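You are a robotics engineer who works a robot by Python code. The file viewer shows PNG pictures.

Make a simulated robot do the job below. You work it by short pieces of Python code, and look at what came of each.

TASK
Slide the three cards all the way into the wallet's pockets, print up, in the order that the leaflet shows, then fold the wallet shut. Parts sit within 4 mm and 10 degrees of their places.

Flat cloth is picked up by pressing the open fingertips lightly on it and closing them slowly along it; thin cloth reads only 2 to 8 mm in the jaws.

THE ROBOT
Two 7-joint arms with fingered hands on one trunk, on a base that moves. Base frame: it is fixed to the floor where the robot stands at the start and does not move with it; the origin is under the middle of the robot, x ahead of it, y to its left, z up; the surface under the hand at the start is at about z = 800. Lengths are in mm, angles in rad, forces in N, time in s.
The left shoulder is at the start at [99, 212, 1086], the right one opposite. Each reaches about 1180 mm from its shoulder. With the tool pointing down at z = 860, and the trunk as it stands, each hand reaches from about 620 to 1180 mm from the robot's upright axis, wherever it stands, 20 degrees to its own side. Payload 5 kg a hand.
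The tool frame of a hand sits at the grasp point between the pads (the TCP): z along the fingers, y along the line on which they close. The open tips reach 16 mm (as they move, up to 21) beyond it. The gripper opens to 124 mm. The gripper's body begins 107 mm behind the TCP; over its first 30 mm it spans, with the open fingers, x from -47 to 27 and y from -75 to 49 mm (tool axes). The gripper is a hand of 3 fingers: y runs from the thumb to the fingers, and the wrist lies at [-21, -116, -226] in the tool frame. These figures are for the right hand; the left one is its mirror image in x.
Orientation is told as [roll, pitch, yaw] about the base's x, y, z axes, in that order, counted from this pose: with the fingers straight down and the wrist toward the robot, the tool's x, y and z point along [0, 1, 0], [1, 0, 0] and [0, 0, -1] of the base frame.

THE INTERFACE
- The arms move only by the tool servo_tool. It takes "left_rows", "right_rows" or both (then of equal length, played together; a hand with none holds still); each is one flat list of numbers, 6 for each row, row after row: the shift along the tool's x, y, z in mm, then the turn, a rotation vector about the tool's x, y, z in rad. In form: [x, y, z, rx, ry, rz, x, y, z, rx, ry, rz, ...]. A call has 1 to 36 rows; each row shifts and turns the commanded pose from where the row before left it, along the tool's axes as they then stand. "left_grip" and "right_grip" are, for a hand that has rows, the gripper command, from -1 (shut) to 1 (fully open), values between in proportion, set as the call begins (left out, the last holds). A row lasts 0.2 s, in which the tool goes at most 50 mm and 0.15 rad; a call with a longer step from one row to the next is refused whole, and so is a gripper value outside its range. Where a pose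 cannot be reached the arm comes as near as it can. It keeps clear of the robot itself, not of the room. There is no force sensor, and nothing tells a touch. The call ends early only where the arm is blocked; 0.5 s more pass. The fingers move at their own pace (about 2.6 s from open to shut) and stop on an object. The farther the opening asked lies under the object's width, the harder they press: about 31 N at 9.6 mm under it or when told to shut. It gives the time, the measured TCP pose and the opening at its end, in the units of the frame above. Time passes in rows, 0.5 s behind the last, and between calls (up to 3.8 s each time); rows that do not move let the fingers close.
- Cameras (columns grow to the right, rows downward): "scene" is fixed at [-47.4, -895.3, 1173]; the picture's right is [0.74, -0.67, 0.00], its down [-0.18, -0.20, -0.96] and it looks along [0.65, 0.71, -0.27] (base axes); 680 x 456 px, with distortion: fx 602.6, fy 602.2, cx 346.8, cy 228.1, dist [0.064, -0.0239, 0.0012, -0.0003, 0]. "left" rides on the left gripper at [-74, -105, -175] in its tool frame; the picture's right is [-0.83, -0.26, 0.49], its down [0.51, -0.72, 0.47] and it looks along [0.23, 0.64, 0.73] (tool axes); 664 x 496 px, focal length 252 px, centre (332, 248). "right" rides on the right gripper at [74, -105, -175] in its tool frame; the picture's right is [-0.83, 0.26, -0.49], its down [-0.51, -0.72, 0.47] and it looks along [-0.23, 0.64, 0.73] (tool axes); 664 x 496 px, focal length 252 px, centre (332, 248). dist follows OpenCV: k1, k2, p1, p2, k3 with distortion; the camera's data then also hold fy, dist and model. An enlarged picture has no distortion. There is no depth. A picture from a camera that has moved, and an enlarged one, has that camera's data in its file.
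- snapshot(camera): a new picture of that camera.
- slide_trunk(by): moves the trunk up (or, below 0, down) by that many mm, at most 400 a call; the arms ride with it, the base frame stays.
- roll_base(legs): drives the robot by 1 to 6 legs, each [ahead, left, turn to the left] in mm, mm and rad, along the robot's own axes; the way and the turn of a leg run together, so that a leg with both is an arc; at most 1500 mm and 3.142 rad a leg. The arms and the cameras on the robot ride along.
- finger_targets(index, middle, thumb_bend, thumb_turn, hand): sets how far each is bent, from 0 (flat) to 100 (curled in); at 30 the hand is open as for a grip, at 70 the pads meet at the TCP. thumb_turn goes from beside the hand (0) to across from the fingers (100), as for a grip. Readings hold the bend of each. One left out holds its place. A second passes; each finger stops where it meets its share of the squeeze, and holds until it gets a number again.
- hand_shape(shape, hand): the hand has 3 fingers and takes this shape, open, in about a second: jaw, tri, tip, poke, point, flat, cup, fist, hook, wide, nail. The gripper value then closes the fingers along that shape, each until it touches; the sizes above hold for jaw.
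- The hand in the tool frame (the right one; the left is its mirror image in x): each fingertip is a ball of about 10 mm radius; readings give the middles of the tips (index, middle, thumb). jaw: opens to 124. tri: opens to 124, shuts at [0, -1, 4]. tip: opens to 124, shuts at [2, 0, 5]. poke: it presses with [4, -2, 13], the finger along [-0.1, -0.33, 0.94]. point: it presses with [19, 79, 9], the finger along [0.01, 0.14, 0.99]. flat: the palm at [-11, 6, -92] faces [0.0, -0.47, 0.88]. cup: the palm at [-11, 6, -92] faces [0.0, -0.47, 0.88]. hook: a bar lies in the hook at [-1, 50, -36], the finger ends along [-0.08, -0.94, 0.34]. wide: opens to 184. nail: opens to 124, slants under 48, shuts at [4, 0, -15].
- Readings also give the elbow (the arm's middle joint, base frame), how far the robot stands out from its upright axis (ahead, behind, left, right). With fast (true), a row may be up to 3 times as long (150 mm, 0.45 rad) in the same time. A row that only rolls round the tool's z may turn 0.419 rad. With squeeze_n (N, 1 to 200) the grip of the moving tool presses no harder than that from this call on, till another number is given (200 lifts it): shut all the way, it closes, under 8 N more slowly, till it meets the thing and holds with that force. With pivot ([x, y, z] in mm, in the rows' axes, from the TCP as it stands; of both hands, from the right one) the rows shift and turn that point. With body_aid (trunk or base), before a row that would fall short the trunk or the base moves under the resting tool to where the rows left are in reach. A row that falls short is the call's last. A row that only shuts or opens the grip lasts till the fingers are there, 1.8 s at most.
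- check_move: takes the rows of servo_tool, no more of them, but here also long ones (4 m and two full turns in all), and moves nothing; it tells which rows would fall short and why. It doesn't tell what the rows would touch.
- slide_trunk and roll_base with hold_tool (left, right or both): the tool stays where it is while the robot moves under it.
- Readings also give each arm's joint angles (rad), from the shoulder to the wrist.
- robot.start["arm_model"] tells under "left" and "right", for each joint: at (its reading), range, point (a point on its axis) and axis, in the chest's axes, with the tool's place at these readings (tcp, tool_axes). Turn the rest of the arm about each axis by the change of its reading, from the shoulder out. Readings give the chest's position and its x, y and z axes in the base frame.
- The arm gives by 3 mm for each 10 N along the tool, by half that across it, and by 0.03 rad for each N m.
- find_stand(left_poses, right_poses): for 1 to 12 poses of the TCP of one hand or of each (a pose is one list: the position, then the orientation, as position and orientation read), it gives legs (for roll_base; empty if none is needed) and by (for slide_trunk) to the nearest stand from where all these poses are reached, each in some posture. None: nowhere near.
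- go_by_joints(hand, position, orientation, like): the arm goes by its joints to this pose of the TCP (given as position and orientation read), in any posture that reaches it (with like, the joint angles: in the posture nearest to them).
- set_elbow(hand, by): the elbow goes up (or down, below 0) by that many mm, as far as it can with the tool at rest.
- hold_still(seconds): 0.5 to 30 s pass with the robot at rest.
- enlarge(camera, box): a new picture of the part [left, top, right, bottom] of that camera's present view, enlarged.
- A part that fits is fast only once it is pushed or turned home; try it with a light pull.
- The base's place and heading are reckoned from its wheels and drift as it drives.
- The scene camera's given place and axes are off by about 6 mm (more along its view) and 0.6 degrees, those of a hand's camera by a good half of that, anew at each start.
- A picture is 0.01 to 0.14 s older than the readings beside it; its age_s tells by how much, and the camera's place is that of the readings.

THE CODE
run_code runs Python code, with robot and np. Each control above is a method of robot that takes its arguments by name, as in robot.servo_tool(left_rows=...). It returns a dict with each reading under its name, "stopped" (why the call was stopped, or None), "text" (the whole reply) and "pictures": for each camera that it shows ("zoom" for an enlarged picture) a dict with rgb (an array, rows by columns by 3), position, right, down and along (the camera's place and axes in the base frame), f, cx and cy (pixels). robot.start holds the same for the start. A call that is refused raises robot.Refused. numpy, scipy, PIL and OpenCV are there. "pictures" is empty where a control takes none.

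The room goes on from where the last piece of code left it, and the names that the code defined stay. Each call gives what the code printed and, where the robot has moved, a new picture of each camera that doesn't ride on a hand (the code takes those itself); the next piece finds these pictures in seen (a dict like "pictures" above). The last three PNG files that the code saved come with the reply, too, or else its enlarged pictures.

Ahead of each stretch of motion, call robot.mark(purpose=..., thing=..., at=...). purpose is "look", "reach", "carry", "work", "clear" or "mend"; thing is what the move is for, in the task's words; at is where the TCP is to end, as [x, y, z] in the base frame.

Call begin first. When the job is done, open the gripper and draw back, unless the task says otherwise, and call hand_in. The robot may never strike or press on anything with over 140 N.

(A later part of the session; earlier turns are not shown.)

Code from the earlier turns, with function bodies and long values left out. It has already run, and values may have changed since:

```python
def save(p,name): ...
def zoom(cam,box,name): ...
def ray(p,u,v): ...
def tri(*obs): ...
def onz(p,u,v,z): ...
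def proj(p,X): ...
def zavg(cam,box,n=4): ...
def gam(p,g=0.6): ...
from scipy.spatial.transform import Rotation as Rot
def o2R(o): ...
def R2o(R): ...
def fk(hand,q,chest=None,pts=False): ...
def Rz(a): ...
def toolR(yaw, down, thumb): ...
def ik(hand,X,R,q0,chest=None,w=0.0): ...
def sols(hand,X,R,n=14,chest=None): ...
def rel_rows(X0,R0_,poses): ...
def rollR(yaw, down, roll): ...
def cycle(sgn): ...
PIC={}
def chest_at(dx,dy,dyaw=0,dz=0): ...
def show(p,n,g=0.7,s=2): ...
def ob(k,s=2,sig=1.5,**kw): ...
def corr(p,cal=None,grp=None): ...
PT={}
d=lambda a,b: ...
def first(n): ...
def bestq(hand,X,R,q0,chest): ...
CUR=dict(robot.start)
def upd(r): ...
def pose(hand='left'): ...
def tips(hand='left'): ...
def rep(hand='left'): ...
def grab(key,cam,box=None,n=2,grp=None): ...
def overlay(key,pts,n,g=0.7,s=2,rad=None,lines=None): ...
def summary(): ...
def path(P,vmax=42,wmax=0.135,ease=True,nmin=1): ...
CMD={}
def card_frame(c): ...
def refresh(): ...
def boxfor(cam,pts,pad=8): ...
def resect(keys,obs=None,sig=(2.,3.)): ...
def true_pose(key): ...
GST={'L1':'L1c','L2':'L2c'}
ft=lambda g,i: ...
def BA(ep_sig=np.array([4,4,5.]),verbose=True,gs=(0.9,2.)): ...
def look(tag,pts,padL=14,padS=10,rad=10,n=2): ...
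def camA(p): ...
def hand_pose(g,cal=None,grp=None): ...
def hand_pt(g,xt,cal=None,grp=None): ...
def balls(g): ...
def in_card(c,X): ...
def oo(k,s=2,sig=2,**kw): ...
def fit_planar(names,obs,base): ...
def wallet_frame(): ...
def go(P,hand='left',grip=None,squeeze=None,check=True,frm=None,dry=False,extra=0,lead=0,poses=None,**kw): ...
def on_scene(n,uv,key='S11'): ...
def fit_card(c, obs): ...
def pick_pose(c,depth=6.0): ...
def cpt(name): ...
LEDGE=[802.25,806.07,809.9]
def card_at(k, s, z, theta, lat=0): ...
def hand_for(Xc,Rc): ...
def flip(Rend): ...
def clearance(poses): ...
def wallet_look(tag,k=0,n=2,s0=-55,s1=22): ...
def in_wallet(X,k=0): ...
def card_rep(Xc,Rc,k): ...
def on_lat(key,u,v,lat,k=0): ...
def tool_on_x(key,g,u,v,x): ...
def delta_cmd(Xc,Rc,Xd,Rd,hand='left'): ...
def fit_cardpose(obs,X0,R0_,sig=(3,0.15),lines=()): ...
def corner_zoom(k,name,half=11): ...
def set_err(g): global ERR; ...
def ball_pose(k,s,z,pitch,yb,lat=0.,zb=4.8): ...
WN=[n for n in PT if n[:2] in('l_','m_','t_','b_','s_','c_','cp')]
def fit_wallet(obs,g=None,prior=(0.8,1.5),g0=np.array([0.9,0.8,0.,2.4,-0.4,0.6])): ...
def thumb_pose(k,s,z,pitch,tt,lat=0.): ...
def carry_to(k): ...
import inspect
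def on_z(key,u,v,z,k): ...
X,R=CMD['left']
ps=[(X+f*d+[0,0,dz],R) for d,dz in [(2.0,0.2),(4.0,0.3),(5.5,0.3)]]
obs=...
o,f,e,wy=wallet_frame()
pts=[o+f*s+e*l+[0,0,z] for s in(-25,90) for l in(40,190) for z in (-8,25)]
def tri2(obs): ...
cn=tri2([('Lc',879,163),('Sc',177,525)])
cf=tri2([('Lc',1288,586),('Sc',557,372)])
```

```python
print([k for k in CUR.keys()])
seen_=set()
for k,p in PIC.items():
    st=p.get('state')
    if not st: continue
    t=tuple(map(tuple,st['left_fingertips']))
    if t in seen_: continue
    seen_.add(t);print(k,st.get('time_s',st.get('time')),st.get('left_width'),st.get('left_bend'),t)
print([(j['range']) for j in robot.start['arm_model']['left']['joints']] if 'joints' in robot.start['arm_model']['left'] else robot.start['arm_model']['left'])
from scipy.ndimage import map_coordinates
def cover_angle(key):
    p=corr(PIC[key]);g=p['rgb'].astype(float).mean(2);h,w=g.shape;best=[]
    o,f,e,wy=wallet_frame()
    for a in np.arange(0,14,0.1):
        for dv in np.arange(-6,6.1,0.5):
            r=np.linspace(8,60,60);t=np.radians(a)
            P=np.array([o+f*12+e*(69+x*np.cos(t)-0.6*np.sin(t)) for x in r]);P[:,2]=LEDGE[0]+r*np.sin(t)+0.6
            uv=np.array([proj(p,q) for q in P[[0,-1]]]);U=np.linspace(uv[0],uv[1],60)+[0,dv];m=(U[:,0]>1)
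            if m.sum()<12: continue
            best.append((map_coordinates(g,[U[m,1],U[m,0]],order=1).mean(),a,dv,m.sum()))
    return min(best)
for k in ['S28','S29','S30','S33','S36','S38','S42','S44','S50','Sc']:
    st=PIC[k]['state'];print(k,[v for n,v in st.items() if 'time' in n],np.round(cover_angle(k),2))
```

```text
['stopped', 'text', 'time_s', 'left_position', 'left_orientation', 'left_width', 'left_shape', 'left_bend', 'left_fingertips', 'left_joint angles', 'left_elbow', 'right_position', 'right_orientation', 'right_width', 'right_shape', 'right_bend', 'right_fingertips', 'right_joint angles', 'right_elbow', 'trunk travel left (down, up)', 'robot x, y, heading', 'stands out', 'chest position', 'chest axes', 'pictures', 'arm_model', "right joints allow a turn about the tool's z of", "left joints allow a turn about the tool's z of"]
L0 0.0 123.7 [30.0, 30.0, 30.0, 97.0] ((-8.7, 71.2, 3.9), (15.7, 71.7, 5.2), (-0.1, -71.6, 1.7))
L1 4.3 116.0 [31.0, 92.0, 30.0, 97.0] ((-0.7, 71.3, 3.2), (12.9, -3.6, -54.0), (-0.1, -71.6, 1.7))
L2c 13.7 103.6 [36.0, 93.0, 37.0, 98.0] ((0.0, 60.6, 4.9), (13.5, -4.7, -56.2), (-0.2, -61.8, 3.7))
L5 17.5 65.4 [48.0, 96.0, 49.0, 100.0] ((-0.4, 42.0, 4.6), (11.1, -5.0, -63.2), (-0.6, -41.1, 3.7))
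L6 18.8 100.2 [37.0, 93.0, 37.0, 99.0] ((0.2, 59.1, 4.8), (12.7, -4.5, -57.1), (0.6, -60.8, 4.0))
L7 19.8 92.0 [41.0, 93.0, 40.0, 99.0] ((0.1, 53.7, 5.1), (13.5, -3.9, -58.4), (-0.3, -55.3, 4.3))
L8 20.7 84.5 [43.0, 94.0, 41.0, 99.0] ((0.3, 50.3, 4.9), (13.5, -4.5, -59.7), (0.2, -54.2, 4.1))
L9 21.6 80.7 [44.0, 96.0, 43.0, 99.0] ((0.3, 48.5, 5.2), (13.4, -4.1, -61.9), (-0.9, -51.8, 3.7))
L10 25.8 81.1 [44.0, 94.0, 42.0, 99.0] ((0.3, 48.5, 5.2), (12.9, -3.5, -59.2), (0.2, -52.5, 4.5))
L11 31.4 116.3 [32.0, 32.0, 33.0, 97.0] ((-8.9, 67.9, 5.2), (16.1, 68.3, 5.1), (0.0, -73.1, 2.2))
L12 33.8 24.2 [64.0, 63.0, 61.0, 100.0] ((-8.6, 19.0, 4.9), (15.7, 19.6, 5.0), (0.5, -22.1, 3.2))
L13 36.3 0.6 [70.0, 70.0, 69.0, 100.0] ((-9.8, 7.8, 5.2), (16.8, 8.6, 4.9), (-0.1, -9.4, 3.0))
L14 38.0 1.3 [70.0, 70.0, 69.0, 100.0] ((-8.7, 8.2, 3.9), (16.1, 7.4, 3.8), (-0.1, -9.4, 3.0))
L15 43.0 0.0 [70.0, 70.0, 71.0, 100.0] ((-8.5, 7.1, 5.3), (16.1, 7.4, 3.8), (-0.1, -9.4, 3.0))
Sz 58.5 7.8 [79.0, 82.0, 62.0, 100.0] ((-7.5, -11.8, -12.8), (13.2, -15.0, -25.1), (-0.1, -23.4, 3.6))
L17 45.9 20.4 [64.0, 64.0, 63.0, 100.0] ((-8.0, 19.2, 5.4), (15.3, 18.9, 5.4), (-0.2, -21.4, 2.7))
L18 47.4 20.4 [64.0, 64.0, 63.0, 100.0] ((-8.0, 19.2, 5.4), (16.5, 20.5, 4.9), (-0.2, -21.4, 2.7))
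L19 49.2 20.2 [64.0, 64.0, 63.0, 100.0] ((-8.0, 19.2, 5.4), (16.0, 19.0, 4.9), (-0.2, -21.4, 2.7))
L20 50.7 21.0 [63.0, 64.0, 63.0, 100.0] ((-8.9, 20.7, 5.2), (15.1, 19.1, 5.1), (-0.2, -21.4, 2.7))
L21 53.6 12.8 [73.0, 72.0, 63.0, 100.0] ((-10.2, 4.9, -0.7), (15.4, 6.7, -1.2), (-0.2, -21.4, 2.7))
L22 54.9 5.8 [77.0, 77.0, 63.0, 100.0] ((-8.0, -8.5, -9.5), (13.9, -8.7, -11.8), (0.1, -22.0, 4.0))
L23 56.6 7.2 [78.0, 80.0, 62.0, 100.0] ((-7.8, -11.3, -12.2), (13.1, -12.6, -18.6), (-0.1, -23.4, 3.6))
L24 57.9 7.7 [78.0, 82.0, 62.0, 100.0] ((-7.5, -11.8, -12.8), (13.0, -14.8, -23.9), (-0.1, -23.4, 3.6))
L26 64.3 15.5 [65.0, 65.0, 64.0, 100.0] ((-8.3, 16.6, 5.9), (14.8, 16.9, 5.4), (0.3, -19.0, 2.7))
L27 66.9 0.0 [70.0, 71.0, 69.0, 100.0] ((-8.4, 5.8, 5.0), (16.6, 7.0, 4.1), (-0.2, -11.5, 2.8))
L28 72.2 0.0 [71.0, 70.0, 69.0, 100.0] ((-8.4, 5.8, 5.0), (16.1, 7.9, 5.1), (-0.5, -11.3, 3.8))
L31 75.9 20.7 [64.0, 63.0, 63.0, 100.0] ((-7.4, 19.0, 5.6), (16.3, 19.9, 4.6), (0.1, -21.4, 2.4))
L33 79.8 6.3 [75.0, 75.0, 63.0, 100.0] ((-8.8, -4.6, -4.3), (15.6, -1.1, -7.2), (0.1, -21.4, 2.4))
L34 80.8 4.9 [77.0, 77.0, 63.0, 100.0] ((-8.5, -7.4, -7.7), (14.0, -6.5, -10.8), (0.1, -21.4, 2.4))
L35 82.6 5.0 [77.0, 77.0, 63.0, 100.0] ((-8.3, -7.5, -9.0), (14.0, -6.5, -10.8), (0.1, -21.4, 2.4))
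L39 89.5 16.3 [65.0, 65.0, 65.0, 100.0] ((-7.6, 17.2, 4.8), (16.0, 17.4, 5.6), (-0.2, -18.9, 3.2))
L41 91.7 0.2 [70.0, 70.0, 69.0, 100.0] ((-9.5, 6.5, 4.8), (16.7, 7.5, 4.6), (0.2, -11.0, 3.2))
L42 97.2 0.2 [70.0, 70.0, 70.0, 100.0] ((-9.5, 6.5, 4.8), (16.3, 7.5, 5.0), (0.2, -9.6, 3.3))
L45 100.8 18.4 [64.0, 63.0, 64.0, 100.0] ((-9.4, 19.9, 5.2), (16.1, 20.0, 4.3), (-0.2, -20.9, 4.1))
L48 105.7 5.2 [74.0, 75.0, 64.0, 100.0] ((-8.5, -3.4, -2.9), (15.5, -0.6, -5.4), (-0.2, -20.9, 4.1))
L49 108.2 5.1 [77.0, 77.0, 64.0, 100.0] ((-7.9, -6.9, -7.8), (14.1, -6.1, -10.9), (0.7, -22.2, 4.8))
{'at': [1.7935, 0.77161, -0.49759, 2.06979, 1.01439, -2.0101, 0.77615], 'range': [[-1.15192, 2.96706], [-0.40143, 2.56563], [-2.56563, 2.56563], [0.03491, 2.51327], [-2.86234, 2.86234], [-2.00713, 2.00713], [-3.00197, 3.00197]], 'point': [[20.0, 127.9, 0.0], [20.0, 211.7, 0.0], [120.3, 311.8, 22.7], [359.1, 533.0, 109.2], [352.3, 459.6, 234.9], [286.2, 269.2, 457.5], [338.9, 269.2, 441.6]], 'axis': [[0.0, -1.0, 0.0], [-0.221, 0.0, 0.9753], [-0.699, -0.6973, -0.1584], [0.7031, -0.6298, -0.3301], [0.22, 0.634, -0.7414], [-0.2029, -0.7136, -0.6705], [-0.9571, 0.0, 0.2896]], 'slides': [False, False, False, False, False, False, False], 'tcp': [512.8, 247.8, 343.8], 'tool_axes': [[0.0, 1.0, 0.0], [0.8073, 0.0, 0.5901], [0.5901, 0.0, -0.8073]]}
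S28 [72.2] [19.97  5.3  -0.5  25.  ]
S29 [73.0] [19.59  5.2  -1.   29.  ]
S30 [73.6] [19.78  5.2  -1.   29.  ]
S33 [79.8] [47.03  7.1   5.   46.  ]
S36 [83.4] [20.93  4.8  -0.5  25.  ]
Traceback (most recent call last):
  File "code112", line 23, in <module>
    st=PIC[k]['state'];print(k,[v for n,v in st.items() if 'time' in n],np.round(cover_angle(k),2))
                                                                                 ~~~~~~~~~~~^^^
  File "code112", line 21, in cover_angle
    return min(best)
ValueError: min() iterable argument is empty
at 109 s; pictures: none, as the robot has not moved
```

```python
for k in ['S42','S44','S47','S50','Sc']:
    try: print(k,PIC[k]['state']['time_s'],np.round(cover_angle(k),2))
    except Exception as ex: print(k,ex)
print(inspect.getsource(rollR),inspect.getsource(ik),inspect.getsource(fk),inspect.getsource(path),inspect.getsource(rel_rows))
print(CUR['left_joint angles'],CUR['trunk travel left (down, up)'],CUR["left joints allow a turn about the tool's z of"])
o,f,e,wy=wallet_frame()
G=o+f*31.9+e*160;G[2]=815
print(G)
for roll in (-180,0):
  for pitch in (80,85,90):
    X,R=CMD['left']
    P=[(X-f*8+[0,0,32],R),(G+[0,0,50],rollR(wy,pitch,roll*0.5-90 if roll==0 else roll)),(G,rollR(wy,pitch,roll))]
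    try: print(roll,pitch);go(P,dry=True)
    except Exception as ex: print('ex',ex)
```

```text
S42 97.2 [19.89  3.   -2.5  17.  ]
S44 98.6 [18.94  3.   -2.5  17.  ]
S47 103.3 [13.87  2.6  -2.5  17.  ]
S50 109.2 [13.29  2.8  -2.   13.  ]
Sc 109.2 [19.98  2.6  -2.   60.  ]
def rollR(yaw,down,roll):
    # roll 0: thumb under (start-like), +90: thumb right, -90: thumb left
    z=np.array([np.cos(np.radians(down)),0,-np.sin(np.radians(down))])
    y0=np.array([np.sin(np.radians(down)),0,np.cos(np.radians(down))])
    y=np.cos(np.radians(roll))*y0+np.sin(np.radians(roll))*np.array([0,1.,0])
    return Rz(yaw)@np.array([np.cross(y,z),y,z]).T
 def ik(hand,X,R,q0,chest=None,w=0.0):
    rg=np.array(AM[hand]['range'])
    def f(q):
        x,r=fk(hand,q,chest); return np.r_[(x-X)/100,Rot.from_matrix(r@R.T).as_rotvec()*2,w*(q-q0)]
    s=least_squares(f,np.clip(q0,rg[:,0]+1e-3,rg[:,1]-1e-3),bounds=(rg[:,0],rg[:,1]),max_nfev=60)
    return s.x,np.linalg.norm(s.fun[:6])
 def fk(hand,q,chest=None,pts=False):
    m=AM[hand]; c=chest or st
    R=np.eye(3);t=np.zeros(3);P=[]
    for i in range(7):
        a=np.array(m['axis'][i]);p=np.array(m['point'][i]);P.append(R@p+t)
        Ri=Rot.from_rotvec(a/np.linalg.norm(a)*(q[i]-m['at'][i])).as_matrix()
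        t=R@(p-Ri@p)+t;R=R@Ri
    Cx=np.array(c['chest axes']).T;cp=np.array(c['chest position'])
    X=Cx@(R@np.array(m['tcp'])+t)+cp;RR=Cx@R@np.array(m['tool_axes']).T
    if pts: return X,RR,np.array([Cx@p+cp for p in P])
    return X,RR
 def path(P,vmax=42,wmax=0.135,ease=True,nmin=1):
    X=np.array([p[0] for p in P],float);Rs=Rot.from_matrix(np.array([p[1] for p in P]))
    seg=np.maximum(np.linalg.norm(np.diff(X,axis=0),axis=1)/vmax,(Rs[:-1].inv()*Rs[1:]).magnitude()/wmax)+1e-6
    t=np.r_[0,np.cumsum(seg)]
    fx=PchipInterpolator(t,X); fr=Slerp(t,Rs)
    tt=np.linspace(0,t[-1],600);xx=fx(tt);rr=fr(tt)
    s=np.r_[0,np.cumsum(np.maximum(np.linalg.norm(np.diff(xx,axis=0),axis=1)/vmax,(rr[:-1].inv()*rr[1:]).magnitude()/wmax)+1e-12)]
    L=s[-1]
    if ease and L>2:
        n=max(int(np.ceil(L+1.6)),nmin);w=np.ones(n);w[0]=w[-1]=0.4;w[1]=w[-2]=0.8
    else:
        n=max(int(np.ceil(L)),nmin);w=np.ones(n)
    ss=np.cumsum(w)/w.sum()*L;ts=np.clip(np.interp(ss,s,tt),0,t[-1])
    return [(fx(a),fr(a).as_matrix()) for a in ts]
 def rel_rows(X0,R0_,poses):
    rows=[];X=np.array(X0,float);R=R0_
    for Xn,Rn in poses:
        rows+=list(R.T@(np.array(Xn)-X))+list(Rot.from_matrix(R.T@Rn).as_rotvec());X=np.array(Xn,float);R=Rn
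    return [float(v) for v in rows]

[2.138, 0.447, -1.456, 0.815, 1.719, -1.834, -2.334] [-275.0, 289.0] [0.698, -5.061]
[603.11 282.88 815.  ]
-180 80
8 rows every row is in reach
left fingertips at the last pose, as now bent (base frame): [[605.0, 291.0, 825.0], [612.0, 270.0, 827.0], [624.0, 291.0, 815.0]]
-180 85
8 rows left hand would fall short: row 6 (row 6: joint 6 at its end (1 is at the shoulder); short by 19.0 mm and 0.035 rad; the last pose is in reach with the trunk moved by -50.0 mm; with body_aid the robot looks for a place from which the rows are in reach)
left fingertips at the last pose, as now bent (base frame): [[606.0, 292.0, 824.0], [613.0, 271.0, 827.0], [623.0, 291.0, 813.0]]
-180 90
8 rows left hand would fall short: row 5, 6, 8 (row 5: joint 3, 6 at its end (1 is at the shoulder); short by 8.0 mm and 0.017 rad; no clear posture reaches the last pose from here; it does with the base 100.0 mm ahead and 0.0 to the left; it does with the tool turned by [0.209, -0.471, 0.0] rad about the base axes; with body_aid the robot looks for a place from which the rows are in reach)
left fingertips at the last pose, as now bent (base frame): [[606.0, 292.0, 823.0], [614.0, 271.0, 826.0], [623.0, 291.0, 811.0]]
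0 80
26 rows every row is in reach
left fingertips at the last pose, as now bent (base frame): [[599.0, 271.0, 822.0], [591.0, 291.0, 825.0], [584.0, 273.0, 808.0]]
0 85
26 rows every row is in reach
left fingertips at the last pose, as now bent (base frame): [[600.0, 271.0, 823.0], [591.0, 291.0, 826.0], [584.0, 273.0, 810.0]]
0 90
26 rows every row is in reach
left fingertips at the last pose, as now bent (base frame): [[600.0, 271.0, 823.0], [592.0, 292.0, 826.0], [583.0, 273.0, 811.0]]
at 109 s; pictures: scene
```

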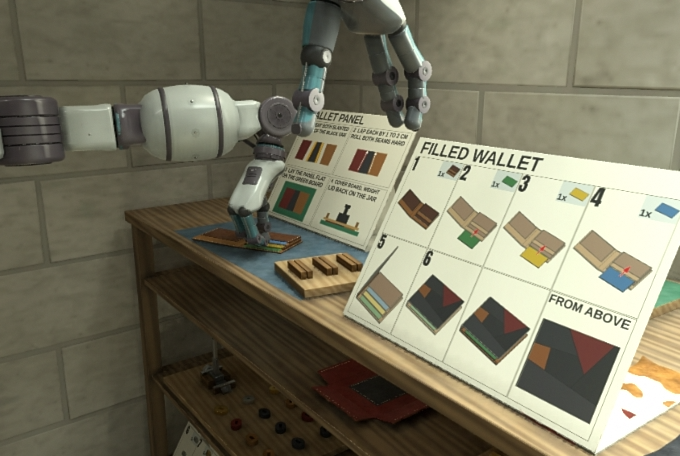

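```python
def onzz(key,u,v,z):
    c,dd=ray(corr(PIC[key]),u/2,v/2);t=(z-c[2])/dd[2];return c+t*dd
for uv in [(100,267),(600,210),(1000,165),(1320,132)]: print('mat edge',onzz('Lc',*uv,799.8).round(1),in_wallet(onzz('Lc',*uv,799.8))[0].round(1))
for uv in [(100,200),(600,121),(1000,62),(1300,20)]: print('table edge',onzz('Lc',*uv,799).round(1),in_wallet(onzz('Lc',*uv,799))[0].round(1))
for uv in [(0,468),(400,686),(800,907)]: print('mat edge S',onzz('Sc',*uv,799.8).round(1))
grab('Scz','scene',boxfor('scene',[cn+d for d in ([-35,0,-20],[0,-35,-15],[10,10,8],[-30,20,0])],2),6,grp='S')
show(PIC['Scz'],'a');show(PIC['S6'],'b');show(PIC['S7'],'c')
```

```text
mat edge [539.2  84.6 799.8] [-106.9    4.6   -2.5]
mat edge [550.4 222.6 799.8] [-40.7 126.2  -2.5]
mat edge [556.6 297.3 799.8] [ -4.8 192.1  -2.5]
mat edge [561.  343.2 799.8] [ 17.8 232.2  -2.5]
table edge [516.4  84.1 799. ] [-128.    13.5   -3.2]
table edge [526.7 225.9 799. ] [-61.1 138.9  -3.2]
table edge [533.2 302.7 799. ] [-23.9 206.5  -3.2]
table edge [537.5 347.2 799. ] [ -2.  245.4  -3.2]
mat edge S [561.4 345.3 799.8]
mat edge S [549.8 201.8 799.8]
mat edge S [539.4  78.4 799.8]
at 109 s; pictures: a.png, b.png, c.png
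```

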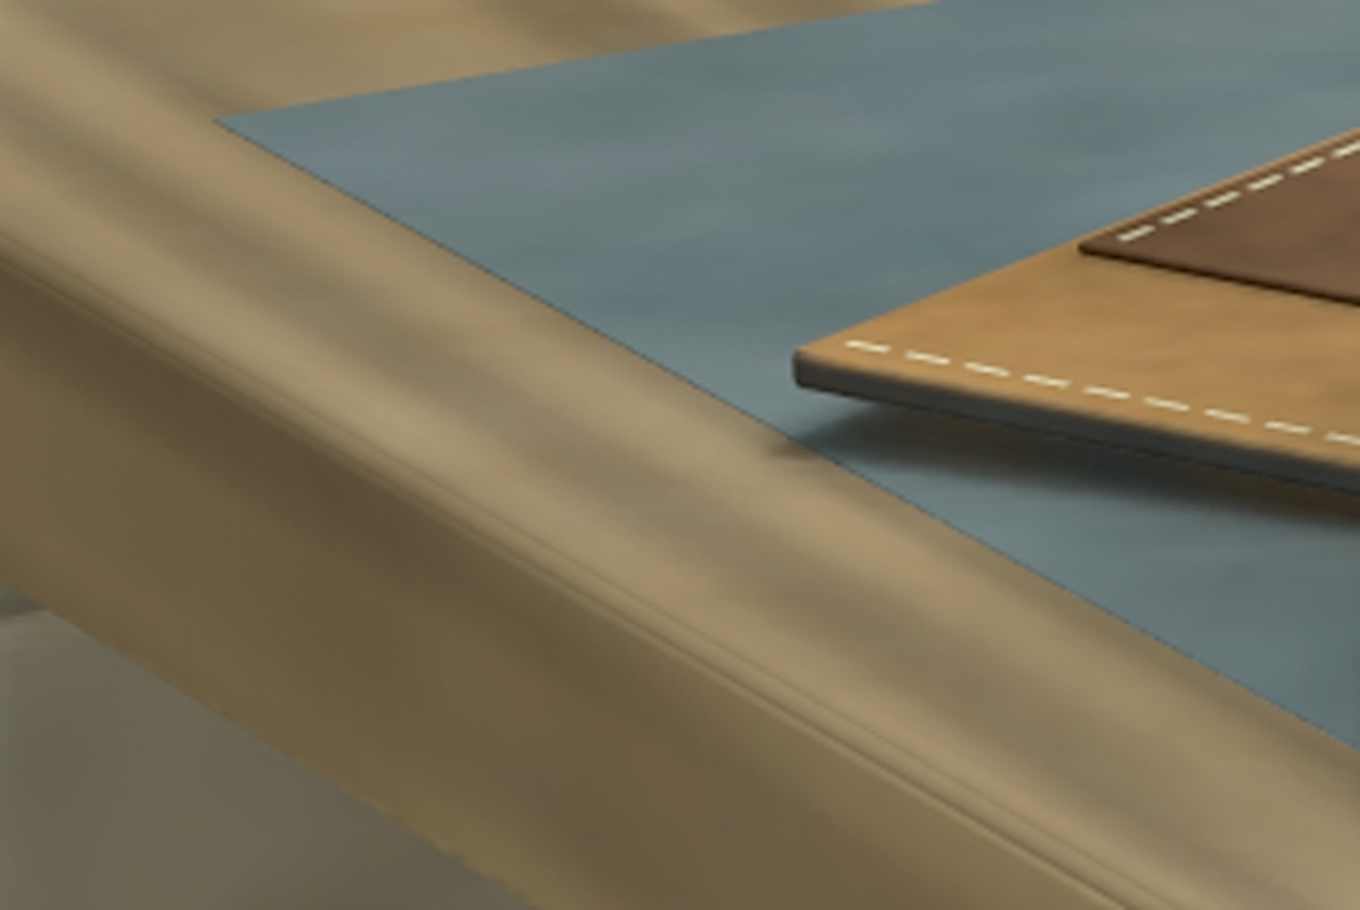

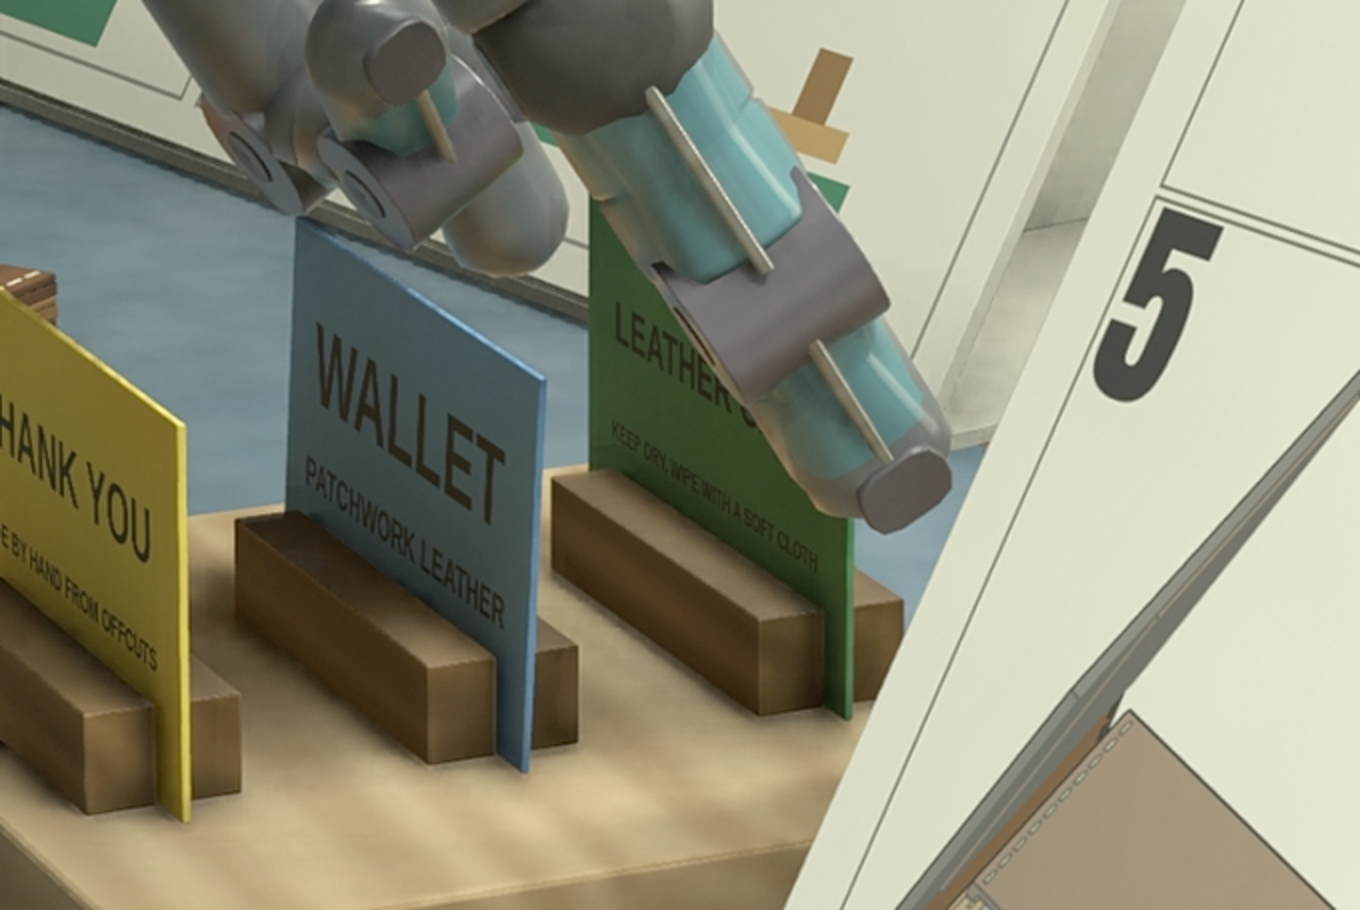

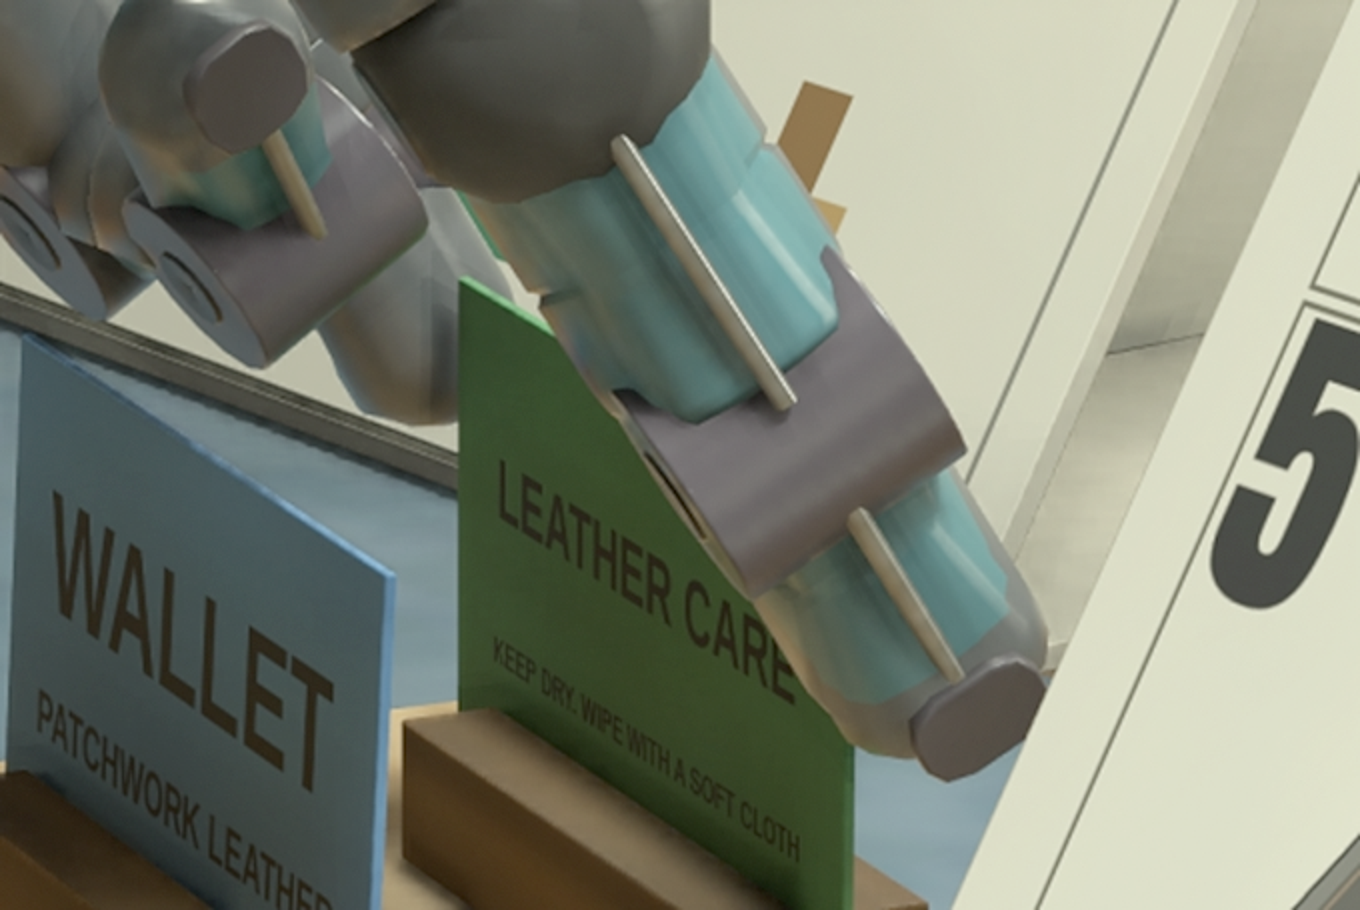

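```python
o,f,e,wy=wallet_frame();up=np.array([0,0,1.])
def W(s,lat,h): 
    P=o+f*s+e*lat;P=P.copy();P[2]=799.8+h;return P
TT=np.array([0.5,-21.8,4.4])
X,R=CMD['left']
for dy in (0,20,40,60,90):
  for pitch in (73,80,88):
    Rr=rollR(wy+dy,pitch,-180)
    P=[(X+[0,0,14],R),(W(93,38,33)-Rr@TT,Rr),(W(93,38,17)-Rr@TT,Rr)]
    ps=path([(X,R)]+P);c=robot.check_move(left_rows=rel_rows(X,R,ps))
    q,res=ik('left',*ps[-1],np.array(CUR['left_joint angles']),chest=CUR,w=0.02)
    print(dy,pitch,len(ps),q.round(2),round(res,3),c['text'][:170].replace('\n',' '))
```

```text
0 73 5 [ 2.18  0.2  -1.52  0.16  1.65 -1.82 -2.77] 0.141 left hand would fall short: row 4 (row 4: the arm is stretched; short by 30.0 mm and 0.0 rad; the last pose is in reach with the trunk moved by -100.0 mm; with body_aid t
0 80 5 [ 2.18  0.21 -1.52  0.16  1.68 -1.87 -2.77] 0.324 left hand would fall short: row 3, 4 (row 3: the arm is stretched; short by 20.0 mm and 0.017 rad; no clear posture reaches the last pose from here; it does with the base
0 88 5 [ 2.18  0.22 -1.53  0.16  1.73 -1.92 -2.77] 0.536 left hand would fall short: row 3, 4, 5 (row 3: joint 6 at its end (1 is at the shoulder); short by 35.0 mm and 0.07 rad; no clear posture reaches the last pose from here
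20 73 6 [ 2.17  0.21 -1.47  0.16  1.7  -1.76 -2.42] 0.161 left hand would fall short: row 4, 5 (row 4: the arm is stretched; short by 21.0 mm and 0.052 rad; the last pose is in reach with the trunk moved by -150.0 mm; with body_
20 80 6 [ 2.17  0.23 -1.44  0.16  1.74 -1.8  -2.43] 0.316 left hand would fall short: row 4, 5 (row 4: the arm is stretched; short by 36.0 mm and 0.105 rad; no clear posture reaches the last pose from here; it does with the base
20 88 6 [ 2.17  0.25 -1.4   0.16  1.78 -1.84 -2.43] 0.497 left hand would fall short: row 3, 4, 5 (row 3: the arm is stretched; short by 13.0 mm and 0.052 rad; no clear posture reaches the last pose from here; it does with the b
40 73 8 [ 2.17  0.22 -1.44  0.16  1.74 -1.67 -2.09] 0.157 left hand would fall short: row 5, 6 (row 5: the arm is stretched; short by 14.0 mm and 0.07 rad; the last pose is in reach with the trunk moved by -150.0 mm; with body_a
40 80 8 [ 2.16  0.25 -1.37  0.16  1.77 -1.7  -2.1 ] 0.268 left hand would fall short: row 5, 6, 7 (row 5: the arm is stretched; short by 27.0 mm and 0.122 rad; no clear posture reaches the last pose from here; it does with the b
40 88 8 [ 2.15  0.28 -1.3   0.16  1.81 -1.74 -2.11] 0.399 left hand would fall short: row 4, 5, 6, 7 (row 4: the arm is stretched; short by 13.0 mm and 0.07 rad; no clear posture reaches the last pose from here; it does with the
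60 73 11 [ 2.16  0.23 -1.38  0.16  1.72 -1.58 -1.76] 0.132 left hand would fall short: row 7, 8, 9 (row 7: the arm is stretched; short by 15.0 mm and 0.122 rad; the last pose is in reach with the trunk moved by -100.0 mm; with bo
60 80 11 [ 2.16  0.26 -1.3   0.16  1.76 -1.6  -1.79] 0.186 left hand would fall short: row 6, 7, 8, 9 (row 6: the arm is stretched; short by 9.0 mm and 0.07 rad; the last pose is in reach with the trunk moved by -150.0 mm; with b
60 88 11 [ 2.14  0.3  -1.27  0.16  1.86 -1.61 -1.81] 0.254 left hand would fall short: row 6, 7, 8, 9, 10 (row 6: the arm is stretched; short by 19.0 mm and 0.122 rad; the last pose is in reach with the trunk moved by -250.0 mm; 
90 73 14 [ 2.17  0.25 -1.4   0.16  1.74 -1.43 -1.28] 0.061 left hand would fall short: row 9, 10, 11 (row 9: the arm is stretched; short by 13.0 mm and 0.122 rad; the last pose is in reach with the trunk moved by -50.0 mm; with b
90 80 14 [ 2.16  0.28 -1.35  0.16  1.81 -1.42 -1.32] 0.02 left hand would fall short: row 9, 10, 11 (row 9: joint 4 at its end (1 is at the shoulder); short by 15.0 mm and 0.14 rad; the last pose is in reach with the trunk moved
90 88 15 [ 2.12  0.38 -1.28  0.31  1.89 -1.39 -1.3 ] 0.0 left hand would fall short: row 9, 10, 11 (row 9: the arm is stretched; short by 8.0 mm and 0.07 rad; another posture of the arm reaches the last pose; with body_aid the
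at 109 s; pictures: scene
```

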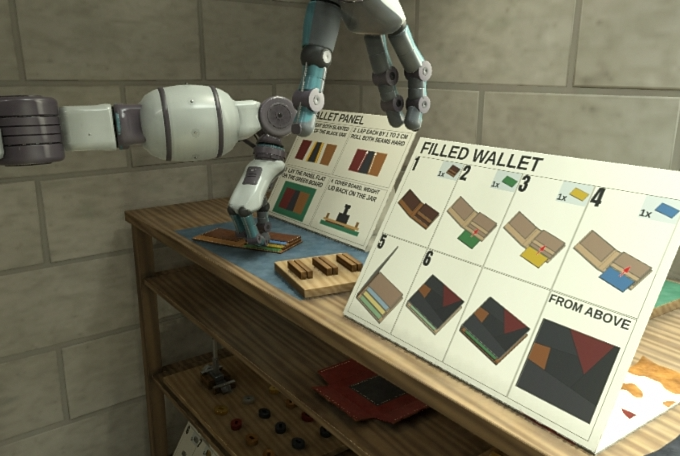

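```python
X,R=CMD['left']
IDX=np.array([-8.7,63.,4.9]);MID=np.array([15.8,63.5,5.0]);THW=np.array([0,-64.,3.6])
R90=rollR(wy,89.5,0)
def pull_pose(s,lat,h): return W(s,lat,h)-R90@np.array([0,63.2,5.0]),R90
Xr=X-f*5+[0,0,30]
ret=[(X-f*3+[0,0,5],R),(X-f*5+[0,0,18],R),(Xr,R)]
Xhov,Rhov=pull_pose(94,28,42)
w=np.array([0.45,0.85,1,1,1,1,1,1,1,0.8,0.45]);c=np.cumsum(w)/w.sum()
Xtop=Xhov+[-8,0,22]
roll=[(Xr+(Xtop-Xr)*np.array([a,a,min(1,2.2*a)]),R@Rot.from_rotvec([0,0,-np.pi*a]).as_matrix()) for a in c]
print(np.round(roll[-1][1],2),np.round(rollR(wy,73,0),2),np.round(roll[5][1][:,1],2))
hov=path([roll[-1],(Xhov,Rhov)],nmin=3)
d=-(f*np.cos(np.radians(12))-e*np.sin(np.radians(12)))
Xl=pull_pose(93,28,14.5)[0];Xc_=pull_pose(87.7,28,14.5)[0];Xend=Xc_+d*39
pull=path([(Xhov,Rhov),(Xl,R90),(Xend,R90)])
sh=d*39
TH=np.array([0,-41.,3.8]);Rs=rollR(-8,50,0)
def arc(th,r=90,s=-8,t1=None,shift=np.zeros(3)):
    t1=max(0,th-90) if t1 is None else t1;a=np.radians(th);b=np.radians(t1)
    return W(s,53.1+16*np.cos(b)+r*np.cos(a)+11.3*np.sin(a),1.3+16*np.sin(b)+r*np.sin(a)-11.3*np.cos(a))+shift
cn2=cn+sh
print('corner after pull',cn2)
front=np.array([cn2[0]-16,cn2[1]+2,790])
app=path([(Xend,R90),(Xend+[0,12,24],rollR(wy-4,84,0)),(front+[-4,-10,36]-Rs@TH,Rs),(front-Rs@TH,Rs)])
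sw=path([(front-Rs@TH,Rs)]+[(arc(t,s=s,shift=sh)-Rs@TH,Rs) for t,s in [(15,-10),(35,-8),(55,-6),(75,20),(95,22),(120,22),(150,22),(178,22)]],vmax=20)
allp=ret+roll+hov+pull+app+sw
print(len(ret),len(roll),len(hov),len(pull),len(app),len(sw))
sub=ret[2:]+roll[::2]+hov[-1:]+pull[-1:]+app[::1]+sw[::2]
sub=sub[:36];print(len(sub))
print(robot.check_move(left_rows=rel_rows(X,R,sub))['text'])
q=np.array(CUR['left_joint angles'])
for i,p in enumerate(allp):
    q,res=ik('left',*p,q,chest=CUR,w=0.02)
    if i%3==0: print(i,p[0].round(),q.round(2),round(res,3),fk('left',q,CUR,True)[2][3].round())
```

```text
[[-0.41  0.87  0.27]
 [ 0.91  0.39  0.12]
 [-0.01  0.3  -0.95]] [[-0.41  0.87  0.27]
 [ 0.91  0.39  0.12]
 [ 0.    0.29 -0.96]] [ 0.55 -0.83  0.06]
corner after pull [516.29 267.2  807.09]
3 11 4 2 10 18
28
every row is in reach
left fingertips at the last pose, as now bent (base frame): [[652.0, 83.0, 870.0], [654.0, 105.0, 873.0], [649.0, 91.0, 851.0]]
0 [620. 118. 823.] [ 2.14  0.46 -1.45  0.84  1.72 -1.84 -2.32] 0.0 [ 244.  243. 1063.]
3 [620. 119. 850.] [ 2.15  0.49 -1.41  0.87  1.77 -1.81 -2.18] 0.0 [ 238.  257. 1071.]
6 [629. 133. 863.] [ 2.07  0.73 -1.28  1.16  1.81 -1.32 -1.35] 0.0 [ 175.  356. 1044.]
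9 [638. 147. 868.] [ 1.98  0.92 -1.27  1.53  1.24 -0.87 -0.1 ] 0.0 [ 112.  420. 1026.]
12 [646. 160. 868.] [ 1.86  0.84 -1.17  1.66  0.53 -1.26  1.07] 0.0 [127. 396. 986.]
15 [652. 162. 857.] [ 1.88  0.77 -1.14  1.55  0.62 -1.39  1.11] 0.0 [150. 373. 985.]
18 [647. 159. 819.] [ 1.86  0.74 -1.13  1.46  0.73 -1.41  1.05] 0.0 [157. 361. 976.]
21 [611. 166. 844.] [ 1.84  0.86 -1.12  1.66  0.68 -1.36  1.07] 0.0 [119. 402. 980.]
24 [568. 211. 853.] [ 1.69  1.12 -1.09  1.89  0.53 -0.97  1.08] 0.0 [ 13. 477. 985.]
27 [525. 253. 855.] [ 1.46  1.34 -1.01  1.97  0.14 -0.48  1.3 ] 0.0 [ -87.  519. 1006.]
30 [535. 263. 822.] [ 1.38  1.31 -0.98  1.91  0.01 -0.41  1.38] 0.0 [-84. 514. 988.]
33 [560. 248. 864.] [ 1.53  1.28 -1.05  1.9   0.19 -0.46  1.23] 0.0 [-59. 509. 995.]
36 [584. 223. 906.] [ 1.65  1.22 -1.08  1.88  0.33 -0.53  1.11] 0.0 [-28. 499. 999.]
39 [620. 187. 922.] [ 1.73  1.12 -1.1   1.82  0.37 -0.59  1.05] 0.0 [ 17. 477. 991.]
42 [643. 136. 918.] [ 1.74  1.01 -1.11  1.79  0.32 -0.66  1.06] 0.0 [ 58. 449. 974.]
45 [660.  97. 881.] [ 1.69  0.92 -1.1   1.75  0.22 -0.68  1.1 ] 0.0 [ 83. 421. 945.]
at 109 s; pictures: scene
```

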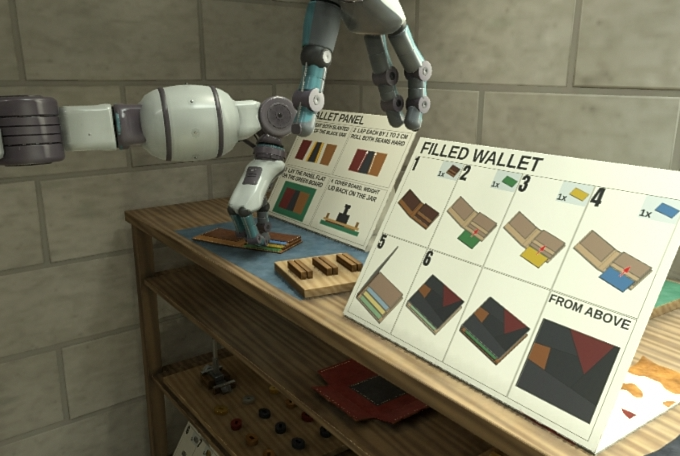

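```python
robot.mark(purpose='clear',thing='the blue card',at=[float(v) for v in Xr])
go(None,poses=ret)
robot.mark(purpose='reach',thing='the wallet',at=[float(v) for v in Xl])
try:
    go(None,poses=roll+hov,grip=108/62-1)
except robot.Refused as ex:
    print('refused',ex)
pts=[o+f*s+e*l+[0,0,z] for s in(-45,110) for l in(-55,110) for z in (-8,30)]
grab('L51','left',boxfor('left',pts,4),2,grp='L51');GST['L51']='L51';grab('S51','scene',boxfor('scene',pts,3),2,grp='S')
overlay('L51',[PT[n] for n in WN],'a');overlay('S51',[PT[n] for n in WN],'b')
```

```text
3 rows; err [-0.2  -1.54 -1.11] rot mrad [ 0.45  0.42 -3.48]
position [618.3, 115.8, 846.5]; orientation [0.005, 0.301, -2.726]; width 5.1; fingertips [[-7.9, -6.9, -7.8], [14.1, -6.1, -10.9], [0.7, -22.2, 4.8]]; bend [77.0, 77.0, 64.0, 100.0]; joint angles [2.161, 0.461, -1.433, 0.85, 1.723, -1.869, -2.306]; elbow [243.2, 242.9, 1073.1]; t 110.2 [1026.0, 297.0, 473.0, 669.0] [-213.6, -152.7, 1097.7] [-295.1, -150.5, 0.007]
refused row 2 steps farther than a row can; nothing moved
at 110 s; pictures: scene, a.png, b.png
```

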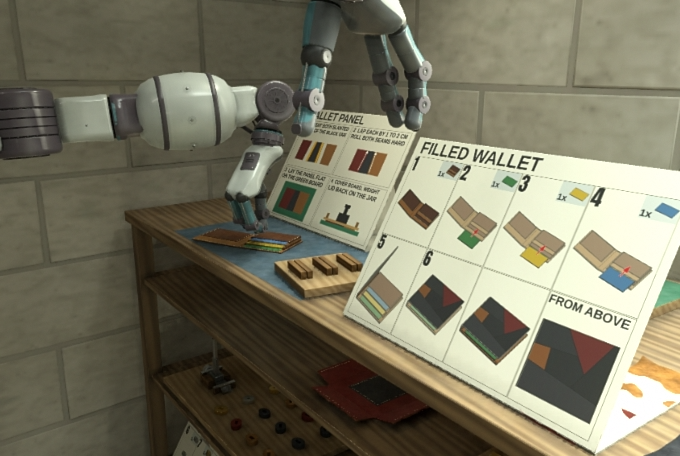

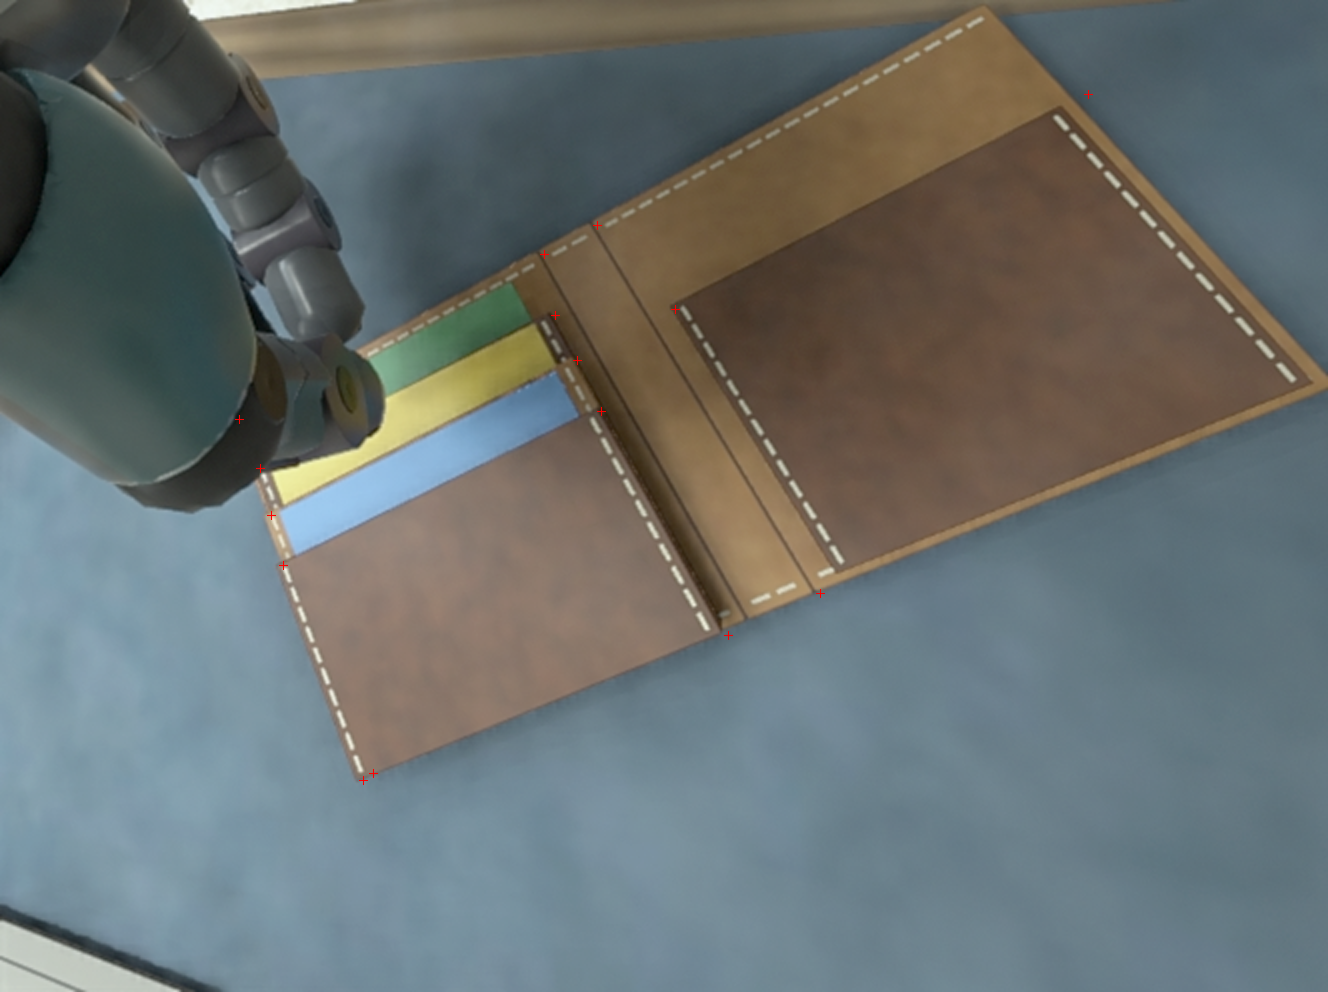

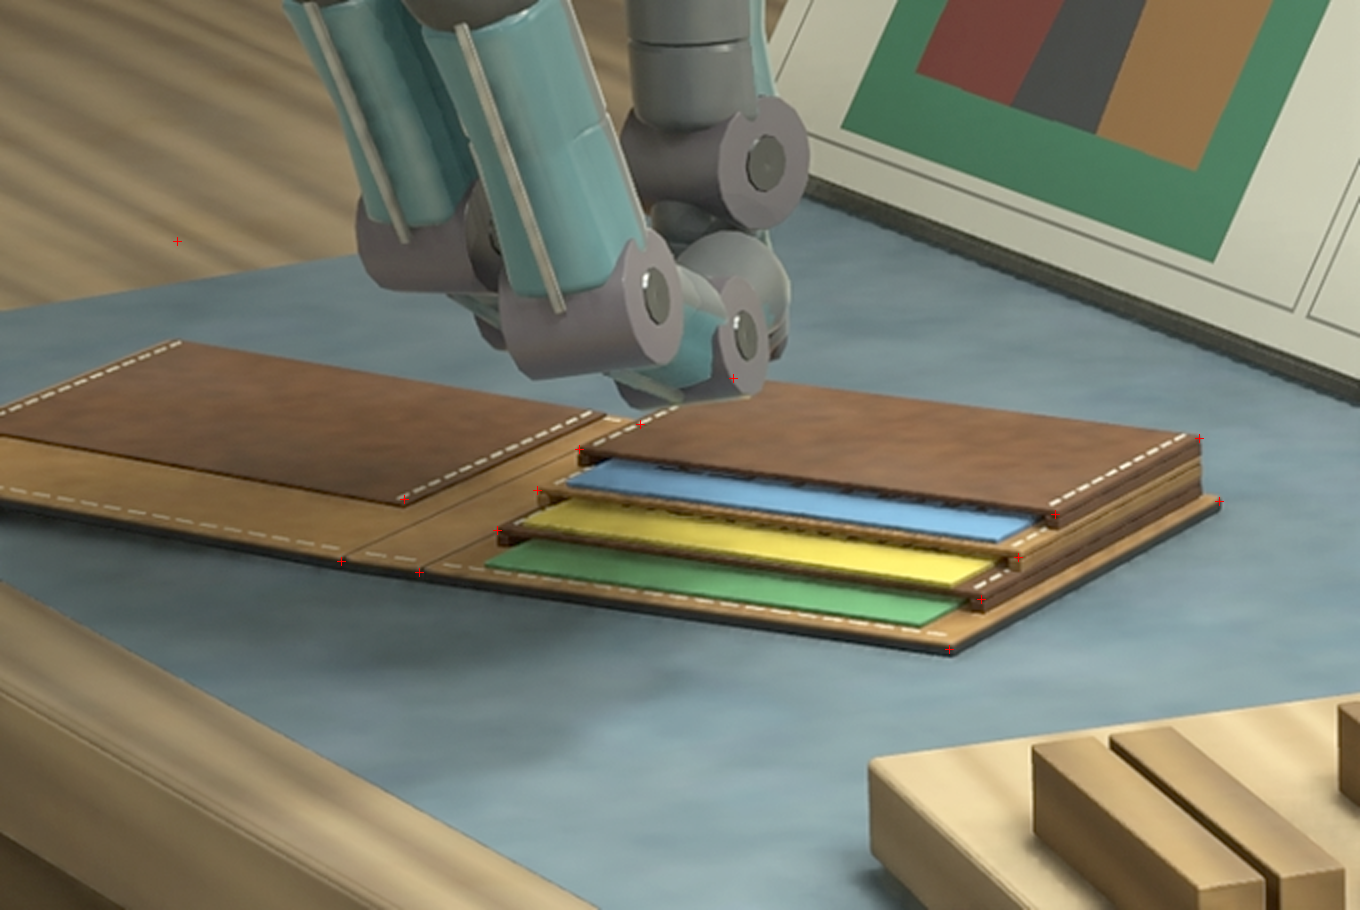

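```python
X,R=CMD['left']
Xm=(X+Xhov)/2+[0,0,16]
P=[(Xm,rollR(wy,81,-90)),(Xhov,Rhov)]
robot.mark(purpose='reach',thing='the wallet',at=[float(v) for v in Xl])
go(P,grip=108/62-1,wmax=0.145)
pts=[o+f*s+e*l+[0,0,z] for s in(-45,110) for l in(-55,110) for z in (-8,30)]
grab('L52','left',boxfor('left',pts,4),2,grp='L52');GST['L52']='L52';grab('S52','scene',boxfor('scene',pts,3),2,grp='S')
print({n:tuple((proj(corr(PIC['L52']),PT[n])*2).round().astype(int).tolist()) for n in WN})
overlay('L52',[PT[n] for n in WN],'a');overlay('S52',list(tips()),'b',rad=10)
```

```text
24 rows; err [ 0.23 -0.34 -0.15] rot mrad [-4.25  2.19 -1.36]
position [655.8, 161.4, 846.1]; orientation [-0.003, -0.005, 0.416]; width 108.8; fingertips [[-9.1, 63.8, 5.0], [14.7, 64.0, 5.5], [0.2, -64.5, 4.1]]; bend [35.0, 35.0, 35.0, 98.0]; joint angles [2.114, 0.768, -1.468, 1.422, 0.923, -1.293, 1.133]; elbow [163.0, 371.8, 1060.1]; t 115.5 [1040.0, 297.0, 603.0, 669.0] [-215.6, -151.8, 1098.7] [-295.1, -150.5, 0.007]
{'b_fR': (786, 176), 'b_nL': (556, 718), 'b_nR': (997, 511), 'c_f': (90, 525), 'c_n': (83, 907), 'cp_nL': (93, 771), 'cp_nR': (442, 632), 'l_nL': (547, 634), 'l_nR': (936, 442), 'm_nL': (525, 577), 'm_nR': (900, 384), 's_fL': (414, 392), 's_nL': (497, 746), 't_fL': (454, 346), 't_fR': (765, 163), 't_nL': (503, 520), 't_nR': (866, 328)}
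at 115 s; pictures: scene, a.png, b.png
```

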